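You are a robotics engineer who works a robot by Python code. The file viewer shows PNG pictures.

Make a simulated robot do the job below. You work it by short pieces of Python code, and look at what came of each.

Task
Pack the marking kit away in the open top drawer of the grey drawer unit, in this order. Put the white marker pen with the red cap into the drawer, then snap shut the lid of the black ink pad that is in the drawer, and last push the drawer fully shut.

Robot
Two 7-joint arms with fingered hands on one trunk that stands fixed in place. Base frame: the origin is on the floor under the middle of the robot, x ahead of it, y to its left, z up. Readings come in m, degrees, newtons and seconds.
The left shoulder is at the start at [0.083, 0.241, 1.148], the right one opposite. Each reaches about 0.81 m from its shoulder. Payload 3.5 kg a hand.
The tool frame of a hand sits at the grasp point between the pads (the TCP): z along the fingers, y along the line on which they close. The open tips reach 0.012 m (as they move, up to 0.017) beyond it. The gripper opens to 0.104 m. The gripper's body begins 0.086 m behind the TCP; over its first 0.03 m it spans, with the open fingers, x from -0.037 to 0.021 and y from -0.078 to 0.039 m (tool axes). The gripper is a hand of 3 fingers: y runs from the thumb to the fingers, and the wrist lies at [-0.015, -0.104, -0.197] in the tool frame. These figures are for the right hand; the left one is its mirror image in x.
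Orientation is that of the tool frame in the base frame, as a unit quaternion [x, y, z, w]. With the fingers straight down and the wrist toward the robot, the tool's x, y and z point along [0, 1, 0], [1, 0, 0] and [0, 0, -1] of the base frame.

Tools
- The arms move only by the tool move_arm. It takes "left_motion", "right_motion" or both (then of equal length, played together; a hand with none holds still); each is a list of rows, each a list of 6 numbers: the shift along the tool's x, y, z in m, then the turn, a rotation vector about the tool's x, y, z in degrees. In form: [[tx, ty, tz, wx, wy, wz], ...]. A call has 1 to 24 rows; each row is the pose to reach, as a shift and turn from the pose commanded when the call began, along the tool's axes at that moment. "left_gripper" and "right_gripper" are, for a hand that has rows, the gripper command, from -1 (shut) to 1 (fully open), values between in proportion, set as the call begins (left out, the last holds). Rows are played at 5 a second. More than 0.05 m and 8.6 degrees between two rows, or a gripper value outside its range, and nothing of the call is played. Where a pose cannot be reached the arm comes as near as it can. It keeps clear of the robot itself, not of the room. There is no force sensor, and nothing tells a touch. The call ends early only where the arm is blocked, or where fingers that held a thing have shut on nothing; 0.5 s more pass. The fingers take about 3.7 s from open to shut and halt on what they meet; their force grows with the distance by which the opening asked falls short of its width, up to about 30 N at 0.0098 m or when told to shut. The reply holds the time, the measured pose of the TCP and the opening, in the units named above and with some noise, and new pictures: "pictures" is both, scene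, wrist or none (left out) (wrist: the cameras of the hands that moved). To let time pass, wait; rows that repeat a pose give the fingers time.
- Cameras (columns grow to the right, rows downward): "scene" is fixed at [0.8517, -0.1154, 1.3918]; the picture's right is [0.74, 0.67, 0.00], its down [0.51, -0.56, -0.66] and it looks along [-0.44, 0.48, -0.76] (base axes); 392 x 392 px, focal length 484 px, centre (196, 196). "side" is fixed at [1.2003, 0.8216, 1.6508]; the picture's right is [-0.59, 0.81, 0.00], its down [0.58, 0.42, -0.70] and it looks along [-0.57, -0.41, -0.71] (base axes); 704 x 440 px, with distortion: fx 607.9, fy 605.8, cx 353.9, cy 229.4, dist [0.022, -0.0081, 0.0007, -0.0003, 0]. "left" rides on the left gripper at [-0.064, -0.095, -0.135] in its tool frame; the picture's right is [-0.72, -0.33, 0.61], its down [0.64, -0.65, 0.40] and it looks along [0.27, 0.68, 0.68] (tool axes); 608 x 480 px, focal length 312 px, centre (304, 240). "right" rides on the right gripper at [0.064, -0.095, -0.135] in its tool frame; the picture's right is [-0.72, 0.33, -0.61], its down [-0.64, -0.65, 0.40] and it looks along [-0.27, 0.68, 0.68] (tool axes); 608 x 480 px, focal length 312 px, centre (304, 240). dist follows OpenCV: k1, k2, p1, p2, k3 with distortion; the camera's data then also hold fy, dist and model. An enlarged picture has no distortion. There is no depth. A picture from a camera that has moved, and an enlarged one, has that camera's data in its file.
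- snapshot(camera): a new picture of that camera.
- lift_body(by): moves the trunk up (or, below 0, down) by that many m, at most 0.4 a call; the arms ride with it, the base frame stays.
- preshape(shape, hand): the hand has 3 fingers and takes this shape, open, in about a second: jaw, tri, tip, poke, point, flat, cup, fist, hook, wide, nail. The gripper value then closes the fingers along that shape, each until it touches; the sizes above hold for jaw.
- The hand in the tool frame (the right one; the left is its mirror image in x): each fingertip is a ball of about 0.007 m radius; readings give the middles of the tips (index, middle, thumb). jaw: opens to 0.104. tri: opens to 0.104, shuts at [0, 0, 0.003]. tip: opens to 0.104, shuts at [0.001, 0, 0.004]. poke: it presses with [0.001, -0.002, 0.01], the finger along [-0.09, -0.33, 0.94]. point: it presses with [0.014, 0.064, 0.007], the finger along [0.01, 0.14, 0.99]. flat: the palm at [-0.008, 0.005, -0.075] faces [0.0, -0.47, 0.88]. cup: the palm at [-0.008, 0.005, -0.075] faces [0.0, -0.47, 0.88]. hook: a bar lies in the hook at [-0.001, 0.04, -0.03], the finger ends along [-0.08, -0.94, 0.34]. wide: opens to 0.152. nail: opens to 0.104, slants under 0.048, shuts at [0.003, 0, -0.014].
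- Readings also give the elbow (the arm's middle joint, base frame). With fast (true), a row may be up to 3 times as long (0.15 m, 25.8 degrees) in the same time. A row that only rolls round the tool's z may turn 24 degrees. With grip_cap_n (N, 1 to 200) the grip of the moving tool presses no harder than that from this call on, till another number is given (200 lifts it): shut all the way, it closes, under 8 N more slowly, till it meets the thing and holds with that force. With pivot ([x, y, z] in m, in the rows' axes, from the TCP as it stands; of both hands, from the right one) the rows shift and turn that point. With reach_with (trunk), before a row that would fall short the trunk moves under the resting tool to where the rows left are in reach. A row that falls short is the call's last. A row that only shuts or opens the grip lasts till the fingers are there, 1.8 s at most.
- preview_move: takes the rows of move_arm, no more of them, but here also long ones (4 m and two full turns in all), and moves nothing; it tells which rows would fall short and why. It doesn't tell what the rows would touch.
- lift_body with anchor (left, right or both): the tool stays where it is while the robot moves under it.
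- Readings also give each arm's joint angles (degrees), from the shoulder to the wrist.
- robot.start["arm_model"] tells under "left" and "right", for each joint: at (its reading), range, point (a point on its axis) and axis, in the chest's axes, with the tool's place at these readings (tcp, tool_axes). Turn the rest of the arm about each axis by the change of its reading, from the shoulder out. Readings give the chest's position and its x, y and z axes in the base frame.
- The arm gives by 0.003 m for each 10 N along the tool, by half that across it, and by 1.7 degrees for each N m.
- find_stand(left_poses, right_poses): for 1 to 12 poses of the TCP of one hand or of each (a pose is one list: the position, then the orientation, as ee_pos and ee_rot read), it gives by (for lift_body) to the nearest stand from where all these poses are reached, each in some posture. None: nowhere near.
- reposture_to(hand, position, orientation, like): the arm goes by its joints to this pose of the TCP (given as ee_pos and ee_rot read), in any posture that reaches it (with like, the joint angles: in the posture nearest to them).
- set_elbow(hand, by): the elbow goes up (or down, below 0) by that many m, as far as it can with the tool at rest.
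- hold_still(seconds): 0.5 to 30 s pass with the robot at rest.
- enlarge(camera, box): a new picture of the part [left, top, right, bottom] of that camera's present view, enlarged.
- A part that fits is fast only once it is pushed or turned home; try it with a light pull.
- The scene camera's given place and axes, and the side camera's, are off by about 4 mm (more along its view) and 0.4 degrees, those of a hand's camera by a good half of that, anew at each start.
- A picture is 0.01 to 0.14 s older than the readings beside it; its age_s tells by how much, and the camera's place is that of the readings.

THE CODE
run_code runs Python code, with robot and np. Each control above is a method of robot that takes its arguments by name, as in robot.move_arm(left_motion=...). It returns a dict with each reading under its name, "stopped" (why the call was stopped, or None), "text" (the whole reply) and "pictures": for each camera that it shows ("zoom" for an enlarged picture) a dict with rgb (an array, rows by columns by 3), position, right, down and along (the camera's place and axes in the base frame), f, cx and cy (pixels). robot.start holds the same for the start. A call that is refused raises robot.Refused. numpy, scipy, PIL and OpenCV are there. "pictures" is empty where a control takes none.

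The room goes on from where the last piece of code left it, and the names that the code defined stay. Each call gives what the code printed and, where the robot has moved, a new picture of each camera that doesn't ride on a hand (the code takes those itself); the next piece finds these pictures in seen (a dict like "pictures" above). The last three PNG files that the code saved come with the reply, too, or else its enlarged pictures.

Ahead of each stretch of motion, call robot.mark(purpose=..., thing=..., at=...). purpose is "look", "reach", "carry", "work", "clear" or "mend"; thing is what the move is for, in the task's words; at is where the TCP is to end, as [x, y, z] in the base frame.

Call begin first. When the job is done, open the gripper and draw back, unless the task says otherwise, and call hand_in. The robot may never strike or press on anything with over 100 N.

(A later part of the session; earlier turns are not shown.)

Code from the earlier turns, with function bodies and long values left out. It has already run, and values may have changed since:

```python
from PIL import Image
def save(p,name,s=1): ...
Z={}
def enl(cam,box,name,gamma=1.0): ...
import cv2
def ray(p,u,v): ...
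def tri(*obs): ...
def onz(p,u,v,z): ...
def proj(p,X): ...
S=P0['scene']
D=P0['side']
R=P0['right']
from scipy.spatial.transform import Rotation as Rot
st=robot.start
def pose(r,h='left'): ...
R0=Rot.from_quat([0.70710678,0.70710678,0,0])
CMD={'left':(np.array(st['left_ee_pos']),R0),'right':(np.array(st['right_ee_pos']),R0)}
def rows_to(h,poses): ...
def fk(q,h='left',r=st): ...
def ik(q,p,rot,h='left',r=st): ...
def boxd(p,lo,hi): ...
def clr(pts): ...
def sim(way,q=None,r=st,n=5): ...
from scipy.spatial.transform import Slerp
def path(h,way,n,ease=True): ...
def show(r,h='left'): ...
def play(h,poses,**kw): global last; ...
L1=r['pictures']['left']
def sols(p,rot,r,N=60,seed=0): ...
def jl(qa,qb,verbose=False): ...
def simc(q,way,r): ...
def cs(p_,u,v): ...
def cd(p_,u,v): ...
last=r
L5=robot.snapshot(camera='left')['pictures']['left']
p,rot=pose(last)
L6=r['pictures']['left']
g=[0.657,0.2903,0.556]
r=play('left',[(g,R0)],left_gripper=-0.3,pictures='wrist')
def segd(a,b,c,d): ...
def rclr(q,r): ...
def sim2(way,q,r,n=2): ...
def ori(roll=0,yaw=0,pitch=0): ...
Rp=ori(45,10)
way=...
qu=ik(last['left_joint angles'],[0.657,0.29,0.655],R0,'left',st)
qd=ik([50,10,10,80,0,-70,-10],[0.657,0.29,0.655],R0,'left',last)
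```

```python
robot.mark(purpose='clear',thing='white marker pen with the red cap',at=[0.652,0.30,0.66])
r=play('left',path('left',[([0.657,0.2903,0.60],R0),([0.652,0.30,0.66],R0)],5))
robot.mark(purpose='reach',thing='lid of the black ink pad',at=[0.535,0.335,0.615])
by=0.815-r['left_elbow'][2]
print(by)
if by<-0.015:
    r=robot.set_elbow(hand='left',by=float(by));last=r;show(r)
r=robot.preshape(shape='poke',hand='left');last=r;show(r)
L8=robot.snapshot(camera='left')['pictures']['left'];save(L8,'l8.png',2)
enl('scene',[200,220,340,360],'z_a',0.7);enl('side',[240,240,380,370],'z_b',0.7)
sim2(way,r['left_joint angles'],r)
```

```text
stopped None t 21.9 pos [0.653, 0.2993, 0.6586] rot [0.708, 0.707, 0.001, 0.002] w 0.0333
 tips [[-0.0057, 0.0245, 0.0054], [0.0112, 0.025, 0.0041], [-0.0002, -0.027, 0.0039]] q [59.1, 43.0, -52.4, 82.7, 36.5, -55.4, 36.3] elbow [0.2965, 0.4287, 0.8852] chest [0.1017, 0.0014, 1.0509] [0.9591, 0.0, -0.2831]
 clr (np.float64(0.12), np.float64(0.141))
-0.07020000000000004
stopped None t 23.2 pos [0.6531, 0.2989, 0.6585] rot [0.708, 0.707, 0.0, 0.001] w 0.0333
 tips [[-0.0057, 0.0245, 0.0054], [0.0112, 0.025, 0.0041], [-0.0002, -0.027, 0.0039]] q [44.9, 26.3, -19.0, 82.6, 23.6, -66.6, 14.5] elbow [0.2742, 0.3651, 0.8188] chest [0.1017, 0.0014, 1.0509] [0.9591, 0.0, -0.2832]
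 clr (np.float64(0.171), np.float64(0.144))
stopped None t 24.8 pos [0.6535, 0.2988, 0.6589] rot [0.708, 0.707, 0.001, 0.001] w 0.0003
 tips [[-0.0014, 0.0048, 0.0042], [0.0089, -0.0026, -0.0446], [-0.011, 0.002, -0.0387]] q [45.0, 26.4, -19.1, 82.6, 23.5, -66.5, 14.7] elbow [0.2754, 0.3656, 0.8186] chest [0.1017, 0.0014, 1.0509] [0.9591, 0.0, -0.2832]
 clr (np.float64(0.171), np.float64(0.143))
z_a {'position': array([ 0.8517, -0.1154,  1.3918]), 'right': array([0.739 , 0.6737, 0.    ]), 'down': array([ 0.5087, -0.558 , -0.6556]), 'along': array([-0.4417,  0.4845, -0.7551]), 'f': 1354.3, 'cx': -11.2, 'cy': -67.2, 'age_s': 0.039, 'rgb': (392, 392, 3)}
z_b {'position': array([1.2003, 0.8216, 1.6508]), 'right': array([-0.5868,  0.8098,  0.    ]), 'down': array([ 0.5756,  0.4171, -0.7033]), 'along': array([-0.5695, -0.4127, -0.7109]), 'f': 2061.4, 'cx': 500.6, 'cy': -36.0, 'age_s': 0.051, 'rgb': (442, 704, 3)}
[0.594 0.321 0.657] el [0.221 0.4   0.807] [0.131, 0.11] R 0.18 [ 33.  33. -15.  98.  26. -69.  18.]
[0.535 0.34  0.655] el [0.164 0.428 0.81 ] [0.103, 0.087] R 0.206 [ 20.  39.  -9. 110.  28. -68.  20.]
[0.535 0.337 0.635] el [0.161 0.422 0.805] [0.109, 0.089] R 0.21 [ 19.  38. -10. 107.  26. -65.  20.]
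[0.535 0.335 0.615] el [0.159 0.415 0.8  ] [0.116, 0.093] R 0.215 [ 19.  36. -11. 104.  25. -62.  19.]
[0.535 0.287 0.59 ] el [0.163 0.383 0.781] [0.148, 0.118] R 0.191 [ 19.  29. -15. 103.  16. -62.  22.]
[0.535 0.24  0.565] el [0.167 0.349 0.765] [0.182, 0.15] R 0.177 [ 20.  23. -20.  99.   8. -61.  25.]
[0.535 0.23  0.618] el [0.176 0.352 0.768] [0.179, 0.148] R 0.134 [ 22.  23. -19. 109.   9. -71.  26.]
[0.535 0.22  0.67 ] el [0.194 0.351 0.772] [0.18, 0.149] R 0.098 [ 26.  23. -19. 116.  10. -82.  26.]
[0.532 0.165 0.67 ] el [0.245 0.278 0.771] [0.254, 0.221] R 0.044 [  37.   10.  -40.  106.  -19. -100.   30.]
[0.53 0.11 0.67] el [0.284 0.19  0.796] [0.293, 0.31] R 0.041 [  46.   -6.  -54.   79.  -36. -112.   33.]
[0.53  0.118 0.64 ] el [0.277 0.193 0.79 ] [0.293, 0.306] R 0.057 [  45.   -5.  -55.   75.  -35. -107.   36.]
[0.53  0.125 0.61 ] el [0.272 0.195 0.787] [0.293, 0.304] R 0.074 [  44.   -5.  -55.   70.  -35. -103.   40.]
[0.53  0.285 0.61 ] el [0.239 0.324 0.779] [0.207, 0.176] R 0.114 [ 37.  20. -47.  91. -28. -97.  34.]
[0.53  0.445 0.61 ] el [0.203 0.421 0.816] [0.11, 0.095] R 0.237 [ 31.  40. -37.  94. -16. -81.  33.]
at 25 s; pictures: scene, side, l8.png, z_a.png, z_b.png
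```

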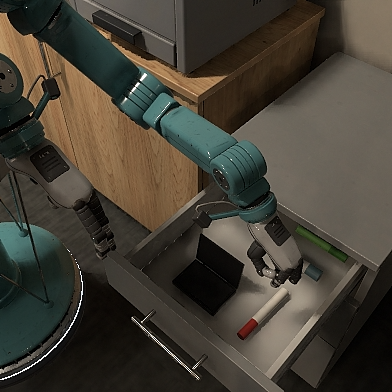

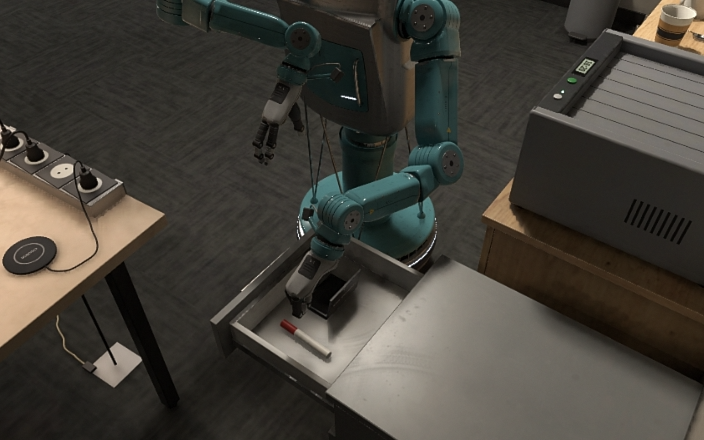

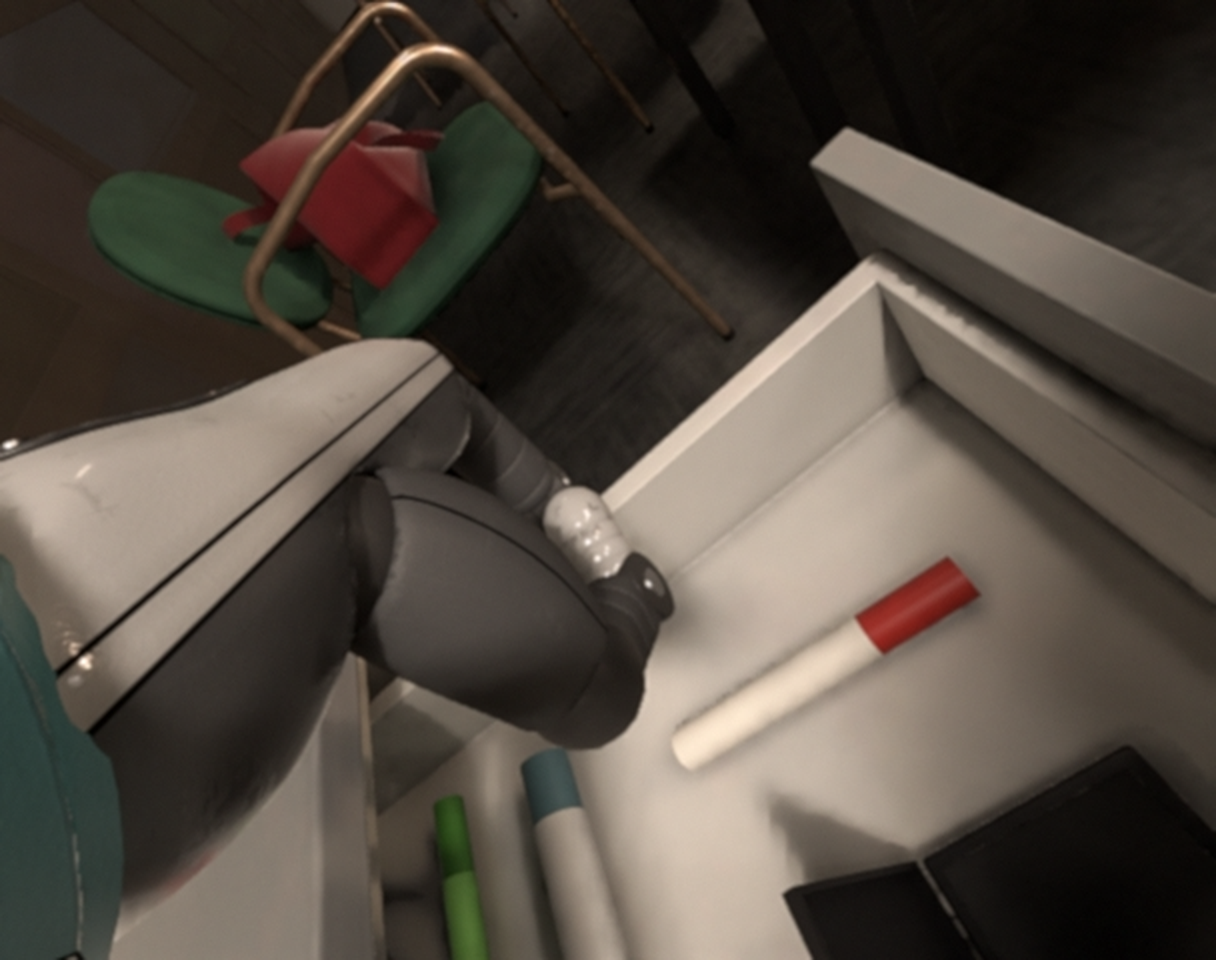

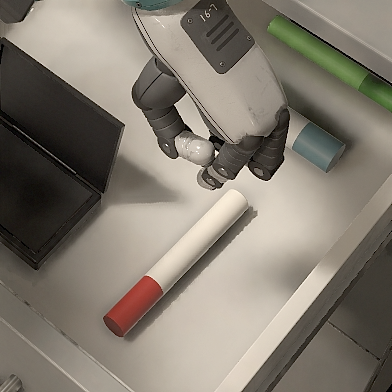

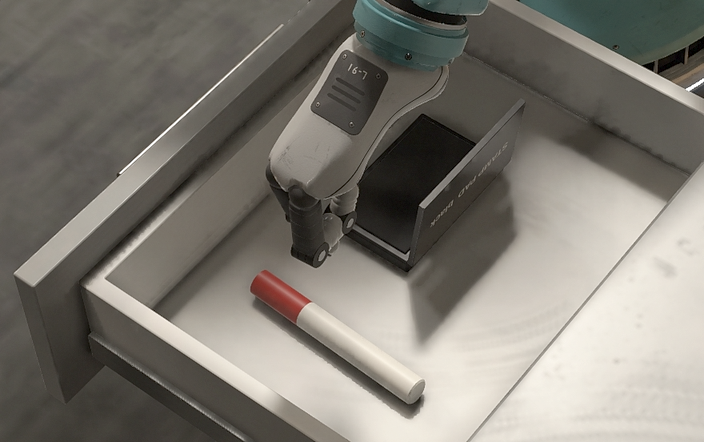

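```python
a=Z['z_pad_scene'];b=Z['z_pad_side']
print('lid top +x outer',tri(cs(a,332,175),cd(b,360,276),(L8,783/2,893/2)))
print('front +x top',tri(cs(a,209,368),cd(b,214,282),(L8,1128/2,746/2),(L6,1070/2,732/2)))
print('hinge +x',tri(cs(a,299,270),cd(b,335,353),(L8,922/2,858/2),(L6,755/2,910/2)))
Ry=ori(0,10)
w=[([0.615,0.335,0.636],ori(0,4)),([0.532,0.336,0.617],Ry)]
sim2(w,last['left_joint angles'],last)
robot.mark(purpose='reach',thing='lid of the black ink pad',at=[0.532,0.336,0.617])
r=play('left',path('left',w,7),grip_cap_n=200,pictures='wrist')
L9=r['pictures']['left'];save(L9,'l9.png',2)
enl('scene',[160,200,280,320],'z_a',0.6);enl('side',[285,230,395,330],'z_b',0.6)
```

```text
lid top +x outer (array([0.5853, 0.3135, 0.6199]), [0.0017, 0.0005, 0.0017])
front +x top (array([0.5847, 0.2257, 0.5491]), [0.0028, 0.0002, 0.0013, 0.0016])
hinge +x (array([0.5846, 0.2959, 0.5498]), [0.0028, 0.0006, 0.0022, 0.0011])
[0.634 0.318 0.647] el [0.256 0.379 0.811] [0.155, 0.131] R 0.181 [ 40.  29. -17.  86.  23. -66.  17.]
[0.615 0.335 0.636] el [0.235 0.389 0.806] [0.142, 0.119] R 0.195 [ 36.  31. -15.  89.  23. -65.  18.]
[0.573 0.335 0.627] el [0.196 0.397 0.796] [0.134, 0.108] R 0.195 [ 27.  32. -13.  98.  19. -67.  24.]
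[0.532 0.336 0.617] el [0.156 0.401 0.79 ] [0.13, 0.103] R 0.202 [ 18.  33. -10. 106.  16. -67.  29.]
stopped None t 26.6 pos [0.5332, 0.3366, 0.6138] rot [0.644, 0.765, 0.001, 0.002] w 0.0003
 tips [[-0.0026, 0.0007, 0.0033], [0.0091, -0.0044, -0.0469], [-0.0069, -0.0027, -0.0413]] q [17.5, 32.6, -9.6, 106.0, 15.6, -66.1, 28.9] elbow [0.1541, 0.4003, 0.7908] chest [0.1017, 0.0014, 1.0509] [0.9591, 0.0, -0.2832]
 clr (np.float64(0.131), np.float64(0.103))
z_a {'position': array([ 0.8517, -0.1154,  1.3918]), 'right': array([0.739 , 0.6737, 0.    ]), 'down': array([ 0.5087, -0.558 , -0.6556]), 'along': array([-0.4417,  0.4845, -0.7551]), 'f': 1580.1, 'cx': 117.6, 'cy': -13.1, 'age_s': 0.021, 'rgb': (392, 392, 3)}
z_b {'position': array([1.2003, 0.8216, 1.6508]), 'right': array([-0.5868,  0.8098,  0.    ]), 'down': array([ 0.5756,  0.4171, -0.7033]), 'along': array([-0.5695, -0.4127, -0.7109]), 'f': 2676.6, 'cx': 413.0, 'cy': -2.7, 'age_s': 0.033, 'rgb': (442, 704, 3)}
at 27 s; pictures: scene, side, l9.png, z_a.png, z_b.png
```

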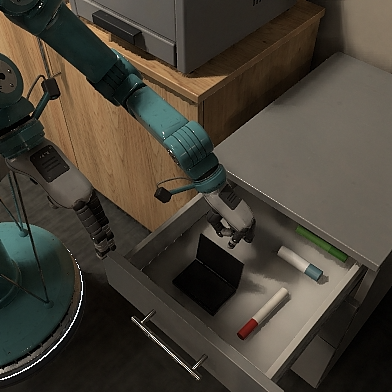

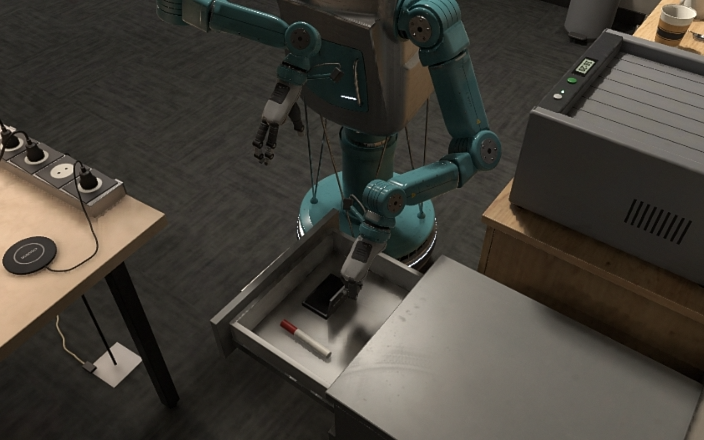

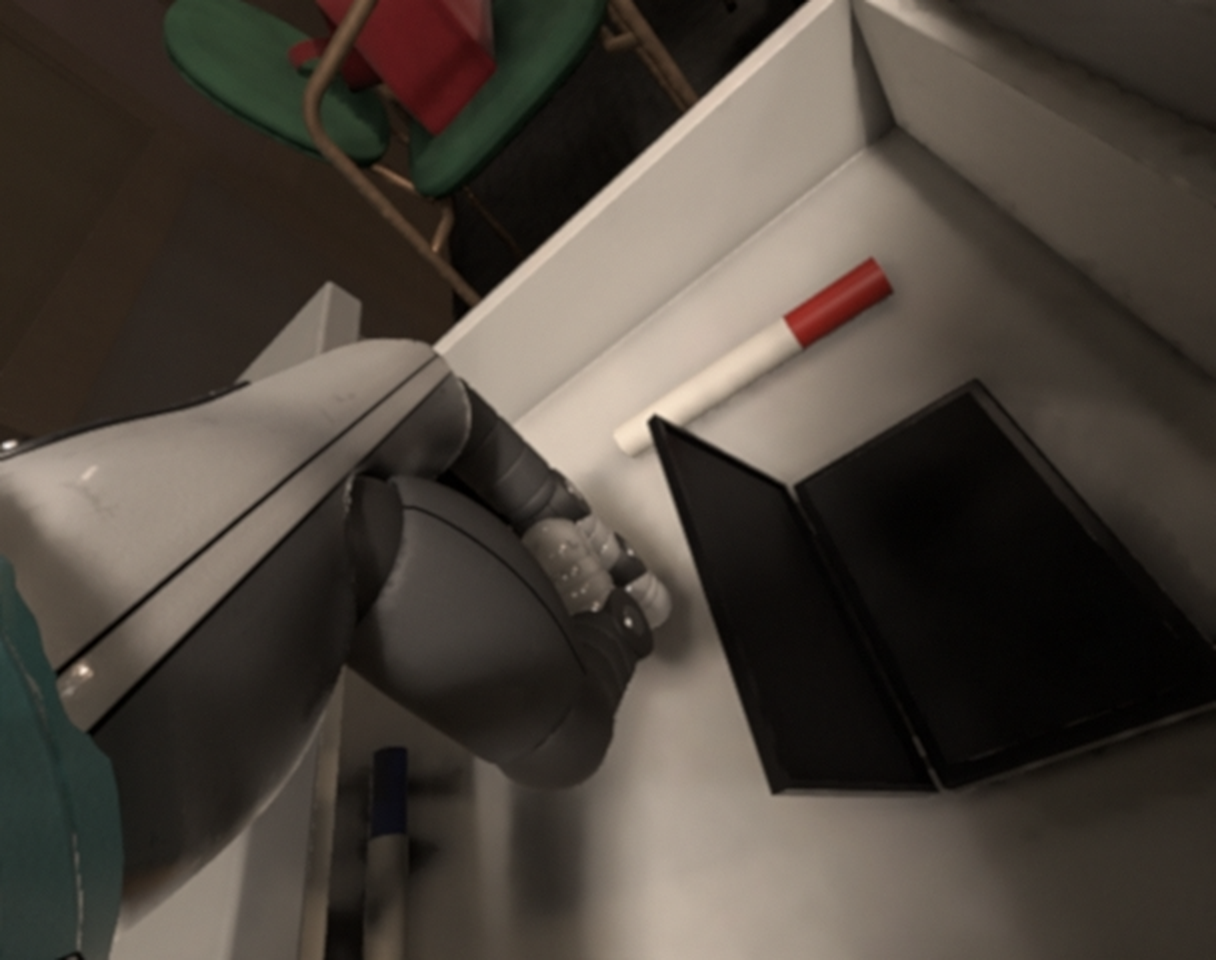

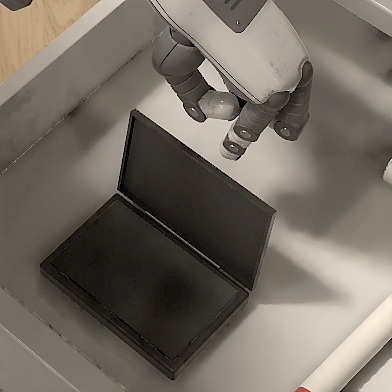

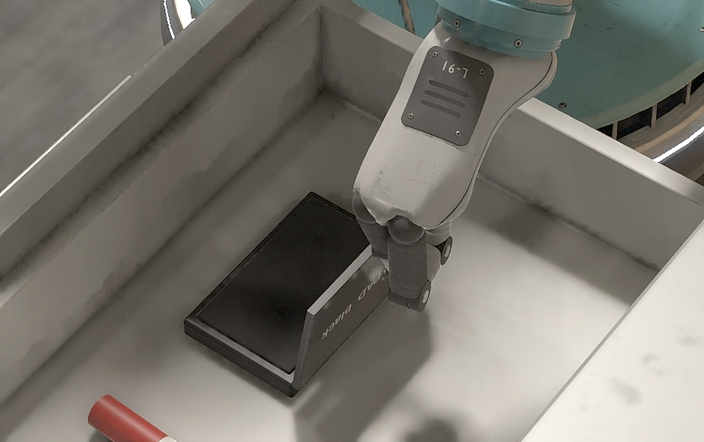

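```python
CMD['left']=(CMD['left'][0]+np.array([0.001,0,-0.0025]),CMD['left'][1])
def lidpose(th,extra=0):
    t=np.radians(th);rr=0.058+0.005*th/102
    d=np.array([-np.cos(t),np.sin(t)]);n=np.array([np.sin(t),np.cos(t)])
    yz=np.array([0.297,0.550])+rr*d+(0.012-extra)*n
    return (np.array([0.532,yz[0]+0.0025,yz[1]+0.0033]),Ry)
robot.mark(purpose='work',thing='lid of the black ink pad',at=[0.532,0.2415,0.562])
ps=[(np.array([0.5325,0.330,0.6135]),Ry)]+[lidpose(t) for t in (101,94,87,79,71,63,55)]
r=play('left',ps,pictures='wrist')
L10=r['pictures']['left'];save(L10,'l10.png',2)
enl('scene',[160,200,280,320],'z_a',0.6);enl('side',[285,230,395,330],'z_b',0.6)
```

```text
stopped None t 28.6 pos [0.5324, 0.2735, 0.6119] rot [0.644, 0.765, 0.0, 0.001] w 0.0003
 tips [[-0.0026, 0.0007, 0.0033], [0.0091, -0.0044, -0.0469], [-0.0069, -0.0027, -0.0413]] q [19.6, 25.3, -15.6, 107.9, 6.2, -70.8, 32.9] elbow [0.1643, 0.3635, 0.7739] chest [0.1017, 0.0014, 1.0509] [0.9591, 0.0, -0.2831]
 clr (np.float64(0.167), np.float64(0.136))
z_a {'position': array([ 0.8517, -0.1154,  1.3918]), 'right': array([0.739 , 0.6737, 0.    ]), 'down': array([ 0.5087, -0.558 , -0.6556]), 'along': array([-0.4417,  0.4845, -0.7551]), 'f': 1580.1, 'cx': 117.6, 'cy': -13.1, 'age_s': 0.047, 'rgb': (392, 392, 3)}
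z_b {'position': array([1.2003, 0.8216, 1.6508]), 'right': array([-0.5868,  0.8098,  0.    ]), 'down': array([ 0.5756,  0.4171, -0.7033]), 'along': array([-0.5695, -0.4127, -0.7109]), 'f': 2676.6, 'cx': 413.0, 'cy': -2.7, 'age_s': 0.025, 'rgb': (442, 704, 3)}
at 29 s; pictures: scene, side, l10.png, z_a.png, z_b.png
```

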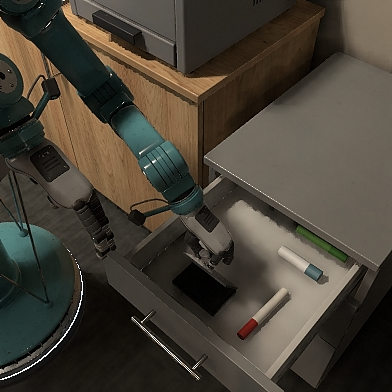

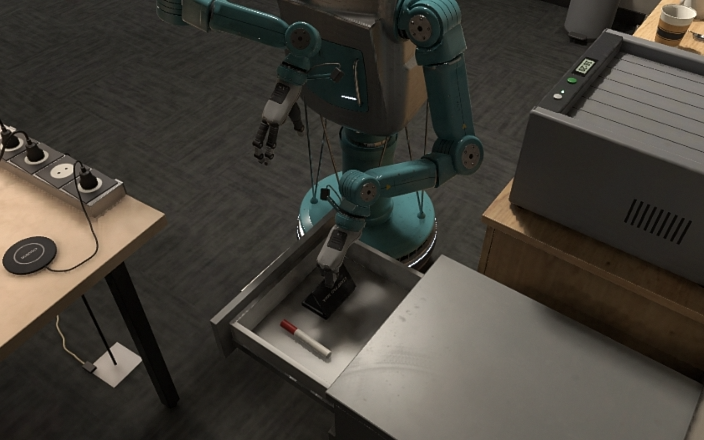

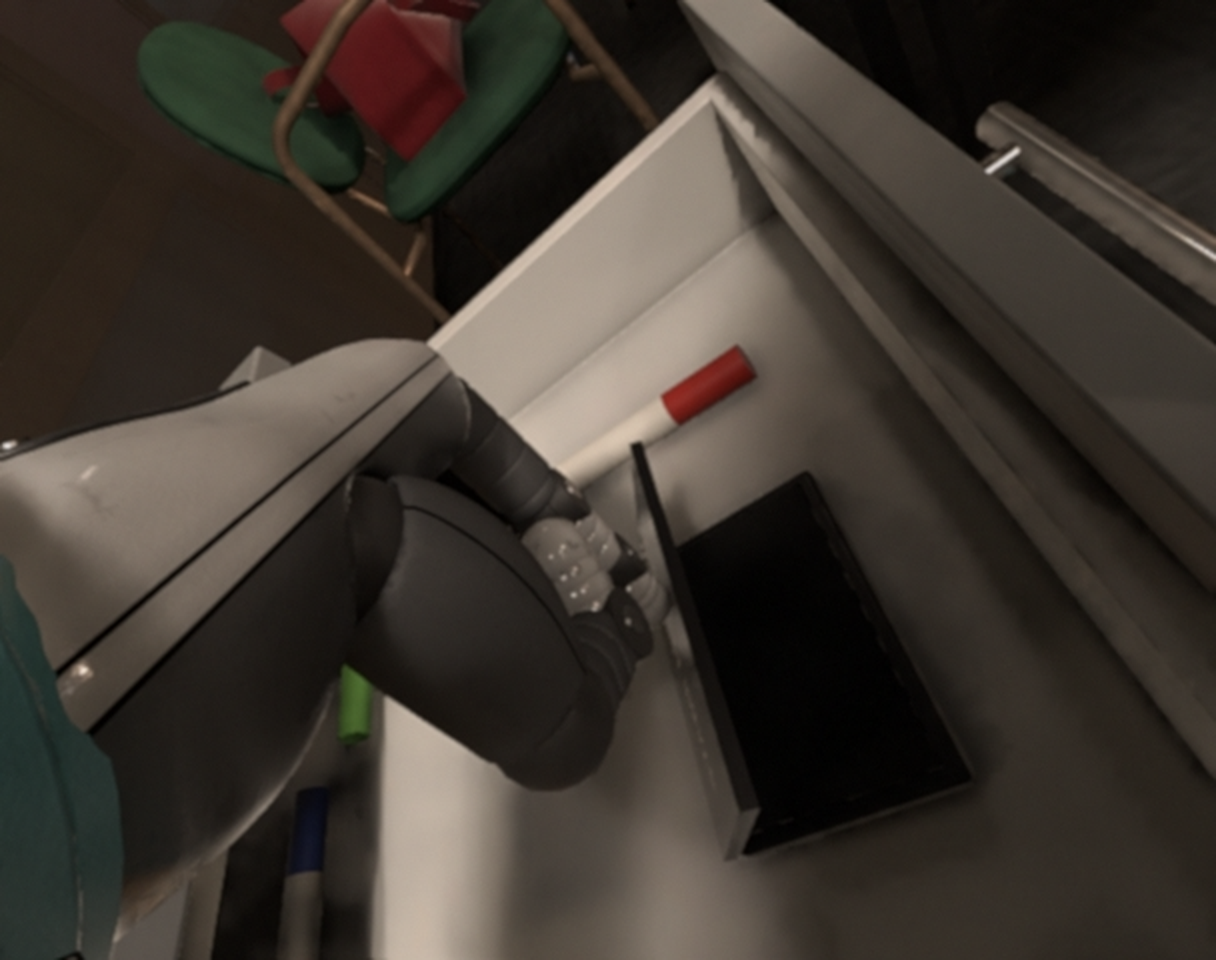

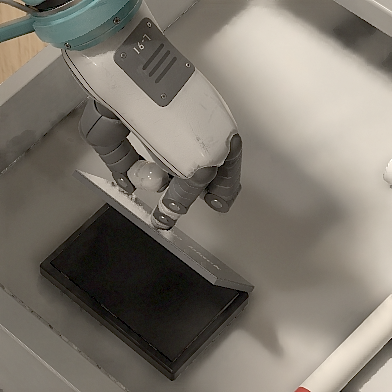

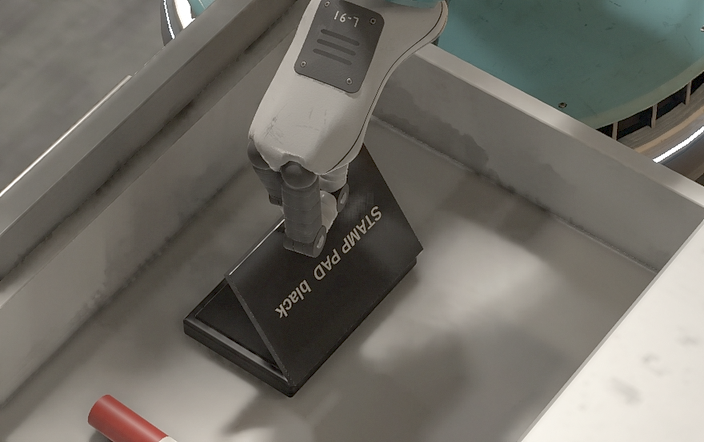

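```python
robot.mark(purpose='work',thing='lid of the black ink pad',at=[0.532,0.2415,0.561])
ps=[lidpose(t) for t in (48,39,30,21,13,7,3,0)]+[lidpose(0,0.002),lidpose(0,0.004)]
print(ps[-1][0])
r=play('left',ps,pictures='wrist')
L11=r['pictures']['left'];
enl('left',[280,220,500,450],'z_l',0.5)
enl('scene',[165,245,245,325],'z_a',0.5);enl('side',[295,265,365,325],'z_b',0.5)
```

```text
[0.532  0.2415 0.5613]
stopped None t 31.1 pos [0.5334, 0.2408, 0.5645] rot [0.644, 0.765, 0.002, 0.004] w 0.0003
 tips [[-0.0017, 0.0003, 0.0039], [0.0091, -0.0044, -0.0469], [-0.0069, -0.0027, -0.0413]] q [19.3, 19.6, -19.6, 99.9, -1.1, -63.9, 35.5] elbow [0.163, 0.3337, 0.7593] chest [0.1015, 0.0013, 1.051] [0.9592, 0.0, -0.2828]
 clr (np.float64(0.197), np.float64(0.165))
z_l {'position': array([0.4507, 0.1629, 0.7001]), 'right': array([-0.1942, -0.765 , -0.6141]), 'down': array([-0.7499,  0.5194, -0.4099]), 'along': array([ 0.6325,  0.3808, -0.6745]), 'f': 651.6, 'cx': 124.5, 'cy': 41.7, 'age_s': 0.038, 'rgb': (480, 608, 3)}
z_a {'position': array([ 0.8517, -0.1154,  1.3918]), 'right': array([0.739 , 0.6737, 0.    ]), 'down': array([ 0.5087, -0.558 , -0.6556]), 'along': array([-0.4417,  0.4845, -0.7551]), 'f': 2370.1, 'cx': 151.9, 'cy': -240.1, 'age_s': 0.028, 'rgb': (392, 392, 3)}
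z_b {'position': array([1.2003, 0.8216, 1.6508]), 'right': array([-0.5868,  0.8098,  0.    ]), 'down': array([ 0.5756,  0.4171, -0.7033]), 'along': array([-0.5695, -0.4127, -0.7109]), 'f': 4459.7, 'cx': 527.1, 'cy': -261.9, 'age_s': 0.04, 'rgb': (442, 704, 3)}
at 31 s; pictures: scene, side, z_l.png, z_a.png, z_b.png
```

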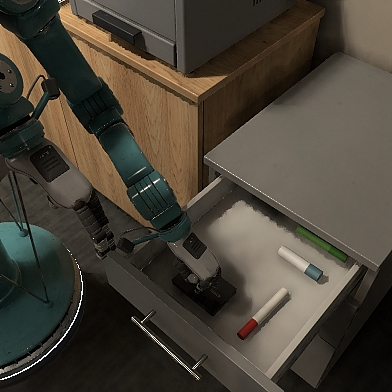

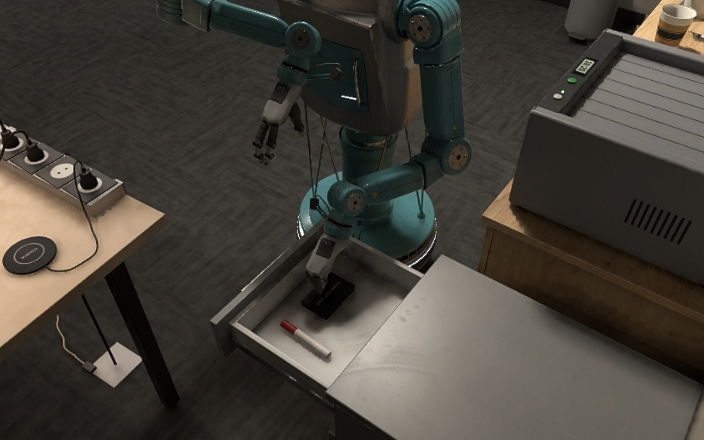

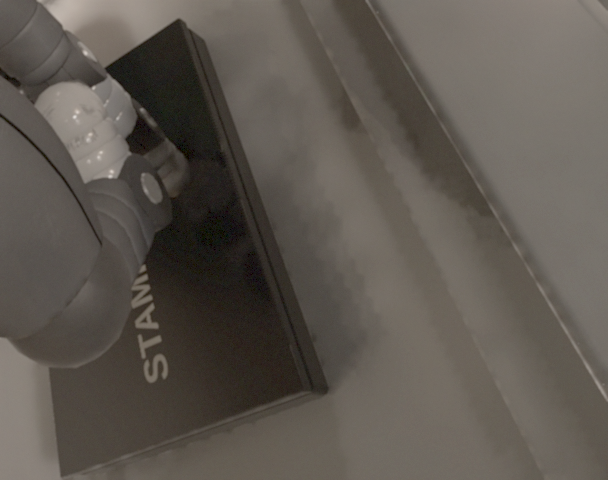

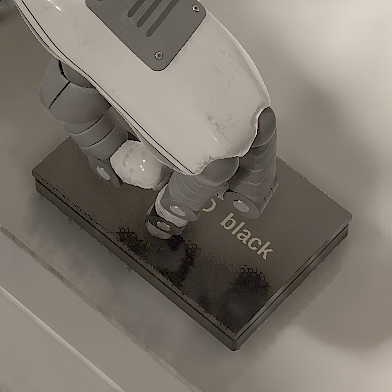

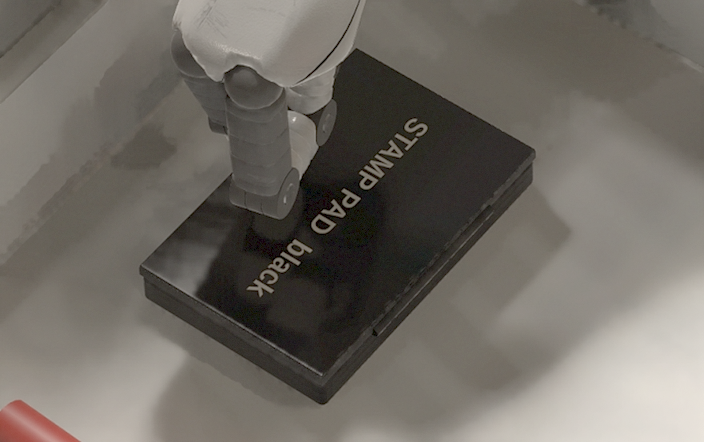

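```python
def both(tag):
    a=robot.enlarge(camera='scene',box=[180,255,245,320])['pictures']['zoom']
    b=robot.enlarge(camera='side',box=[295,265,365,325])['pictures']['zoom']
    Z[tag+'a']=a;Z[tag+'b']=b
    return a,b
def crop(p,box,s=4,g=0.5):
    a=np.asarray(p['rgb'])[box[1]:box[3],box[0]:box[2]].astype(float)/255
    a=np.clip(a**g*1.6,0,1)*255
    return cv2.resize(a.astype(np.uint8),None,fx=s,fy=s,interpolation=cv2.INTER_CUBIC)
a0,b0=both('p0')
robot.mark(purpose='work',thing='lid of the black ink pad',at=[0.532,0.2415,0.558])
r=play('left',[lidpose(0,0.0055),lidpose(0,0.007)])
a1,b1=both('p1')
Image.fromarray(np.vstack([crop(b0,[120,240,380,420]),crop(b1,[120,240,380,420])])).save('cmp_b.png')
Image.fromarray(np.vstack([crop(a0,[130,190,370,385]),crop(a1,[130,190,370,385])])).save('cmp_a.png')
```

```text
stopped None t 31.9 pos [0.5345, 0.2404, 0.5628] rot [0.645, 0.764, 0.003, 0.007] w 0.0003
 tips [[-0.0026, -0.002, 0.0019], [0.0091, -0.0044, -0.0469], [-0.0069, -0.0027, -0.0413]] q [19.4, 19.6, -19.5, 99.4, -1.1, -63.3, 35.5] elbow [0.1632, 0.3344, 0.759] chest [0.1011, 0.0011, 1.051] [0.9593, 0.0001, -0.2825]
 clr (np.float64(0.197), np.float64(0.165))
at 32 s; pictures: scene, side, cmp_b.png, cmp_a.png
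```

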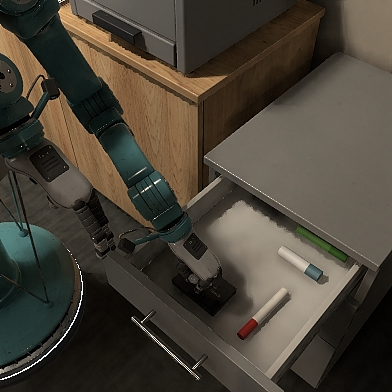

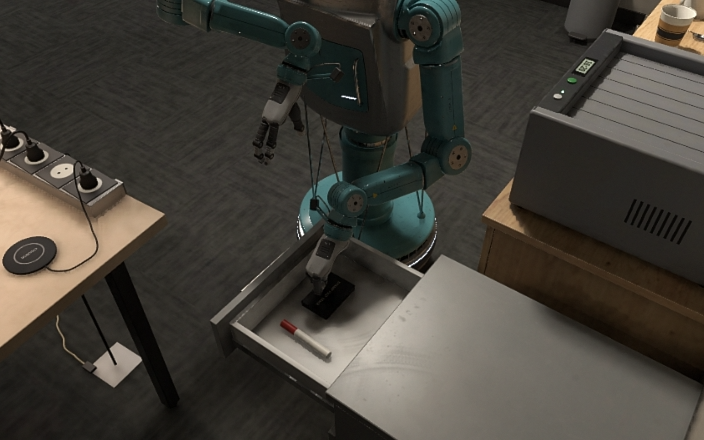

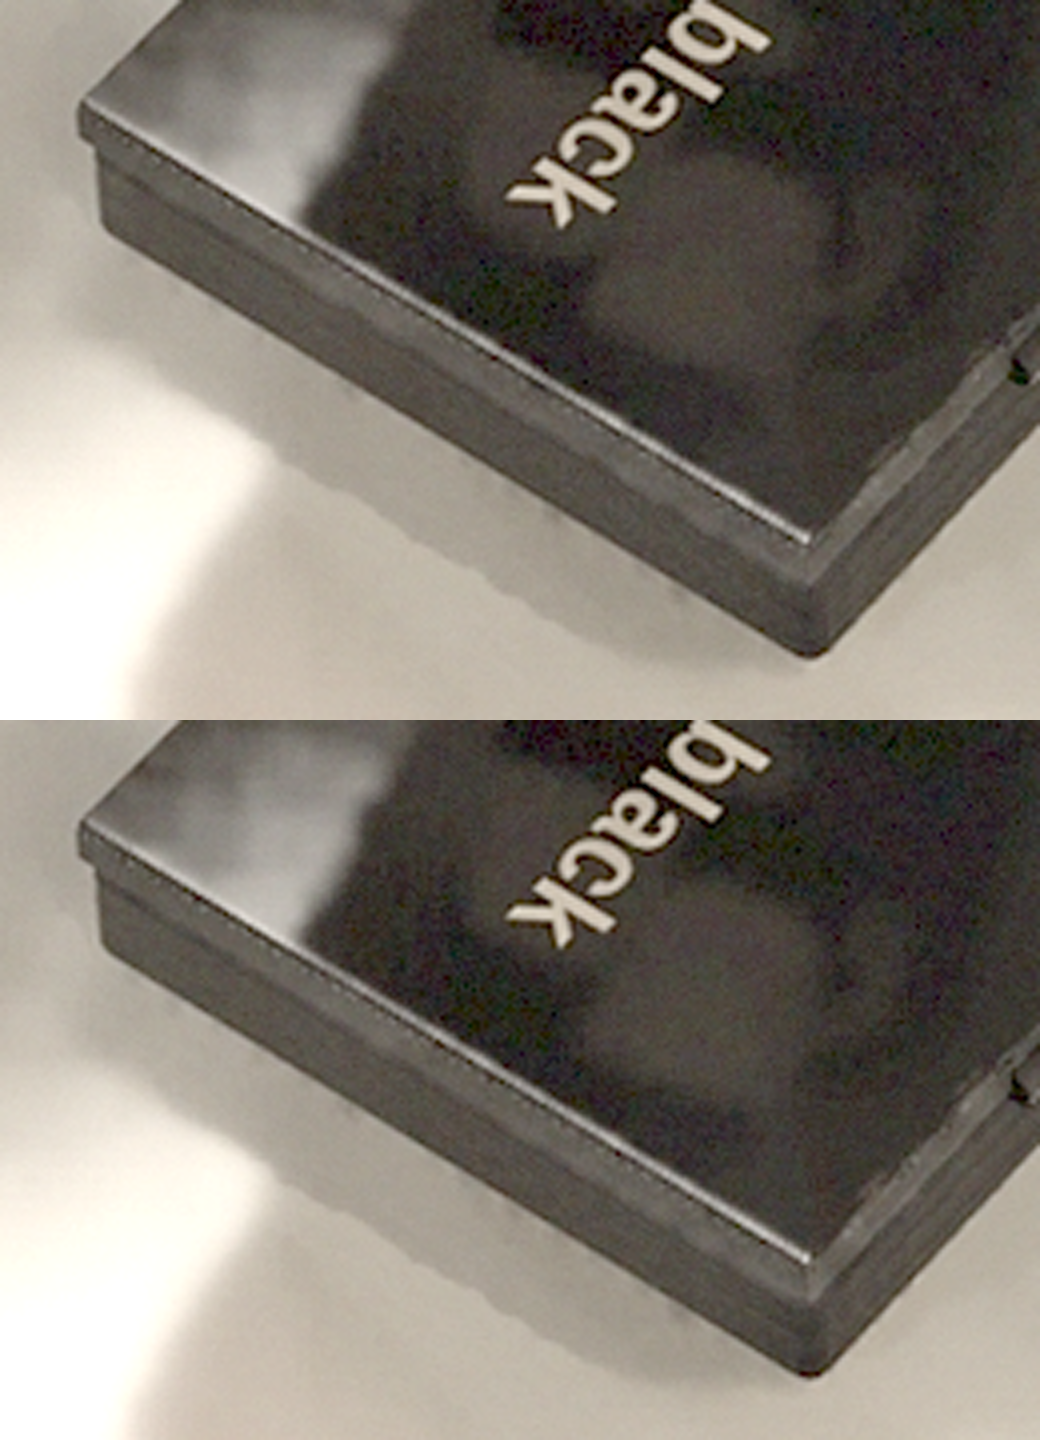

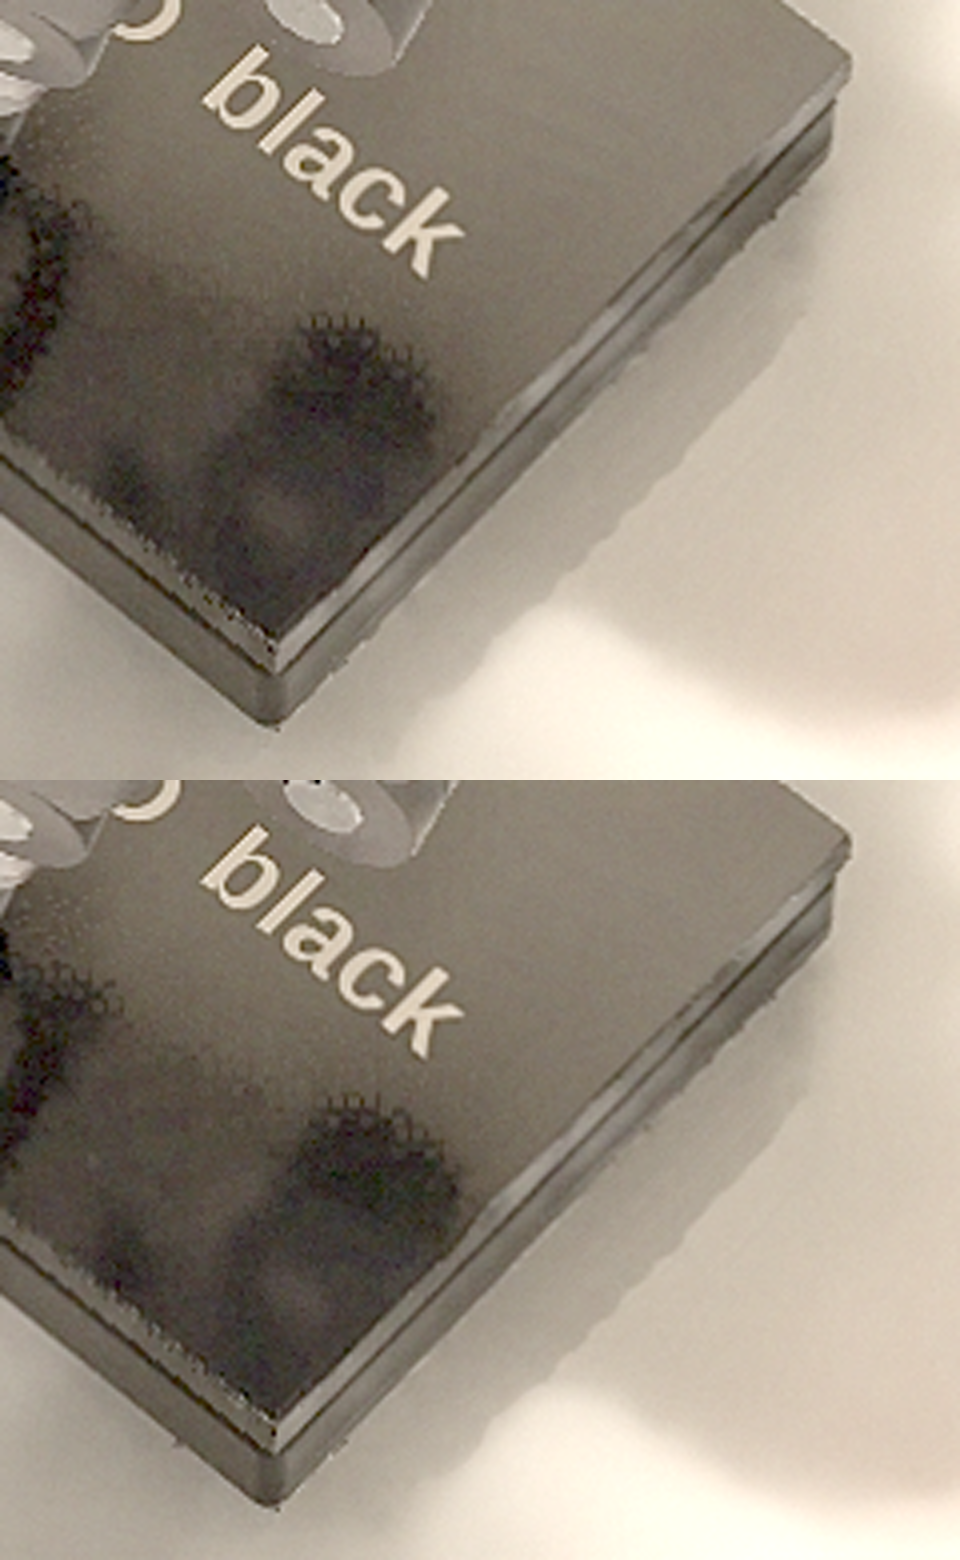

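```python
def onx(p,u,v,x):
    o,d=ray(p,u,v); return (o+d*(x-o[0])/d[0]).round(4)
print('carcass edge',onx(R,153/2,135/2,0.776),onx(*cs(S,1105/3,818/3),0.758),onx(*cs(S,1124/3,826/3),0.776))
print('front top corner outer',tri((L8,847/2,127/2),(L1,1047/2,214/2),cd(D,421/2,641/2),(R,465/2,374/2)))
print('front top corner inner',tri((L8,811/2,162/2),(L1,1026/2,234/2),cd(D,434/2,648/2),(R,451/2,362/2),(L5,713/2,35/2)))
Rp=ori(55,-8)
pr,rr_=pose(last,'right');CMD['right']=(pr,R0)
rt=np.array([0.44,-0.13,0.92])
qr=np.array(last['right_joint angles'],float)
for t in np.linspace(0,1,11)[1:]:
    qr=ik(qr,pr+(rt-pr)*t,R0,'right',last)
print('right',qr.round(0),fk(qr,'right',last)[0][3].round(3))
fake=dict(last);fake['right_joint angles']=qr
wy=[([0.533,0.241,0.60],Ry),([0.545,0.215,0.66],ori(8,7)),([0.565,0.125,0.665],ori(42,-4)),([0.57,0.125,0.607],Rp),([0.57,0.445,0.607],Rp),([0.56,0.36,0.66],Rp)]
sim2(wy,last['left_joint angles'],fake)
print(robot.preview_move(left_motion=rows_to('left',wy),right_motion=rows_to('right',[(pr+(rt-pr)*0.5,R0)]+[(rt,R0)]*5))['text'])
enl('scene',[280,230,392,392],'z_a',0.6)
```

```text
carcass edge [0.776  0.4708 0.6036] [0.758  0.513  0.5428] [0.776  0.4744 0.5988]
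front top corner outer (array([0.7765, 0.1501, 0.6355]), [0.0015, 0.0014, 0.0013, 0.0019])
front top corner inner (array([0.7755, 0.167 , 0.6347]), [0.0018, 0.0013, 0.0008, 0.0021, 0.0022])
right [ 125.   43.  -90.  142. -108.   93.  -82.] [ 0.348 -0.425  1.121]
[0.534 0.242 0.581] el [0.165 0.336 0.761] [0.195, 0.163] R 0.36 [ 20.  20. -19. 103.  -0. -67.  35.]
[0.533 0.241 0.6  ] el [0.169 0.338 0.762] [0.193, 0.161] R 0.349 [ 21.  20. -19. 106.   1. -72.  34.]
[0.539 0.228 0.63 ] el [0.189 0.33  0.764] [0.201, 0.169] R 0.318 [ 25.  19. -22. 109.  -2. -80.  33.]
[0.545 0.215 0.66 ] el [0.212 0.32  0.768] [0.211, 0.179] R 0.289 [ 30.  17. -25. 111.  -4. -88.  31.]
[0.555 0.17  0.663] el [0.249 0.279 0.774] [0.253, 0.221] R 0.241 [ 38.  10. -40. 102. -20. -94.  28.]
[0.565 0.125 0.665] el [0.279 0.229 0.788] [0.291, 0.272] R 0.179 [ 45.   2. -52.  87. -31. -98.  25.]
[0.567 0.125 0.636] el [0.278 0.22  0.788] [0.292, 0.28] R 0.199 [ 45.   0. -57.  78. -35. -95.  27.]
[0.57  0.125 0.607] el [0.278 0.205 0.789] [0.293, 0.295] R 0.228 [ 45.  -2. -61.  66. -38. -91.  30.]
[0.57  0.285 0.607] el [0.247 0.338 0.788] [0.194, 0.163] R 0.34 [ 39.  23. -54.  87. -31. -84.  27.]
[0.57  0.445 0.607] el [0.214 0.433 0.83 ] [0.098, 0.096] R 0.381 [ 35.  43. -47.  88. -22. -67.  30.]
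[0.565 0.403 0.634] el [0.219 0.424 0.824] [0.107, 0.099] R 0.381 [ 36.  41. -48.  96. -22. -76.  26.]
[0.56 0.36 0.66] el [0.228 0.409 0.817] [0.122, 0.107] R 0.381 [ 37.  38. -49. 102. -23. -85.  22.]
every row is in reach
left fingertips at the last pose, as now bent (base frame): [[0.558, 0.36, 0.657], [0.552, 0.327, 0.694], [0.552, 0.323, 0.679]]
right fingertips at the last pose, as now bent (base frame): [[0.499, -0.124, 0.917], [0.5, -0.141, 0.916], [0.382, -0.13, 0.918]]
z_a {'position': array([ 0.8517, -0.1154,  1.3918]), 'right': array([0.739 , 0.6737, 0.    ]), 'down': array([ 0.5087, -0.558 , -0.6556]), 'along': array([-0.4417,  0.4845, -0.7551]), 'f': 1170.4, 'cx': -82.3, 'cy': -82.3, 'age_s': 0.028, 'rgb': (392, 392, 3)}
at 32 s; pictures: scene, side, z_a.png
```

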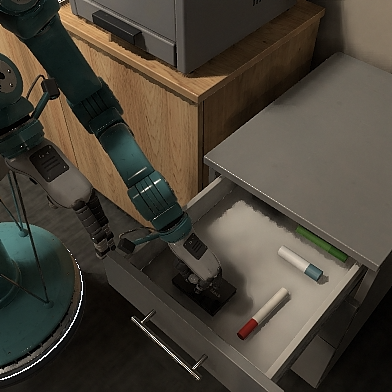

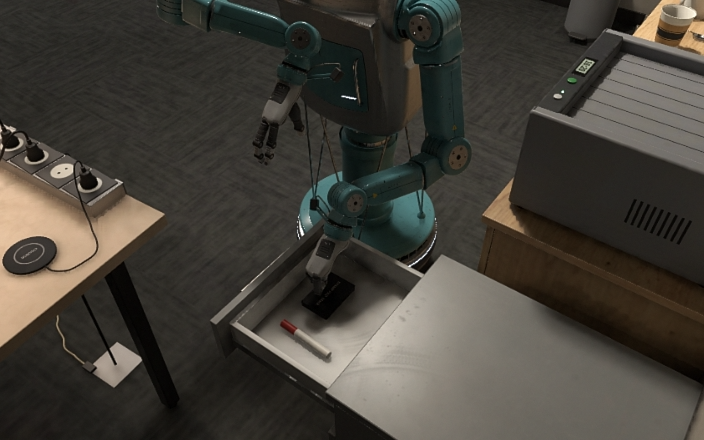

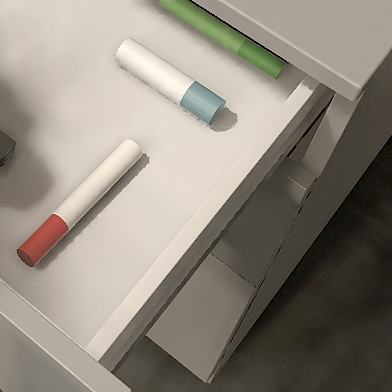

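```python
rt=np.array([0.47,-0.14,0.89])
pl=path('left',[([0.532,0.2415,0.595],Ry),([0.542,0.22,0.658],ori(6,7))],8)
prr=path('right',[(rt,R0)],8)
robot.mark(purpose='clear',thing='lid of the black ink pad',at=[0.542,0.22,0.658])
r=play('left',pl,right_motion=rows_to('right',prr),pictures='wrist')
CMD['right']=(rt,R0);show(r,'right')
a2,b2=both('p2')
Image.fromarray(np.vstack([crop(b1,[120,240,380,420],3),crop(b2,[120,240,380,420],3)])).save('cmp_b.png')
Image.fromarray(crop(a2,[0,0,392,392],2)).save('cmp_a.png')
enl('left',[290,290,470,440],'z_l',0.5)
```

```text
stopped None t 34.0 pos [0.5422, 0.2188, 0.6584] rot [0.661, 0.749, 0.035, -0.04] w 0.0003
 tips [[-0.0026, 0.0013, 0.0033], [0.0091, -0.0044, -0.0469], [-0.0069, -0.0027, -0.0413]] q [28.1, 18.9, -23.6, 111.8, -2.1, -86.0, 31.5] elbow [0.2064, 0.3249, 0.7696] chest [0.1016, 0.0015, 1.0513] [0.9592, -0.0001, -0.2827]
 clr (np.float64(0.202), np.float64(0.17))
stopped None t 34.0 pos [0.4695, -0.14, 0.89] rot [0.707, 0.707, 0.001, -0.001] w 0.1038
 tips [[0.0066, 0.0581, 0.0027], [-0.0113, 0.0594, 0.0046], [0.0007, -0.058, 0.0024]] q [121.7, 45.3, -96.1, 138.1, -116.2, 87.2, -85.7] elbow [0.3442, -0.4332, 1.1035] chest [0.1016, 0.0015, 1.0513] [0.9592, -0.0001, -0.2827]
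z_l {'position': array([0.4583, 0.1294, 0.7849]), 'right': array([-0.2437, -0.6863, -0.6853]), 'down': array([-0.7329,  0.5931, -0.3333]), 'along': array([ 0.6351,  0.4211, -0.6475]), 'f': 999.1, 'cx': 60.8, 'cy': -160.0, 'age_s': 0.036, 'rgb': (480, 608, 3)}
at 34 s; pictures: scene, side, cmp_b.png, cmp_a.png, z_l.png
```

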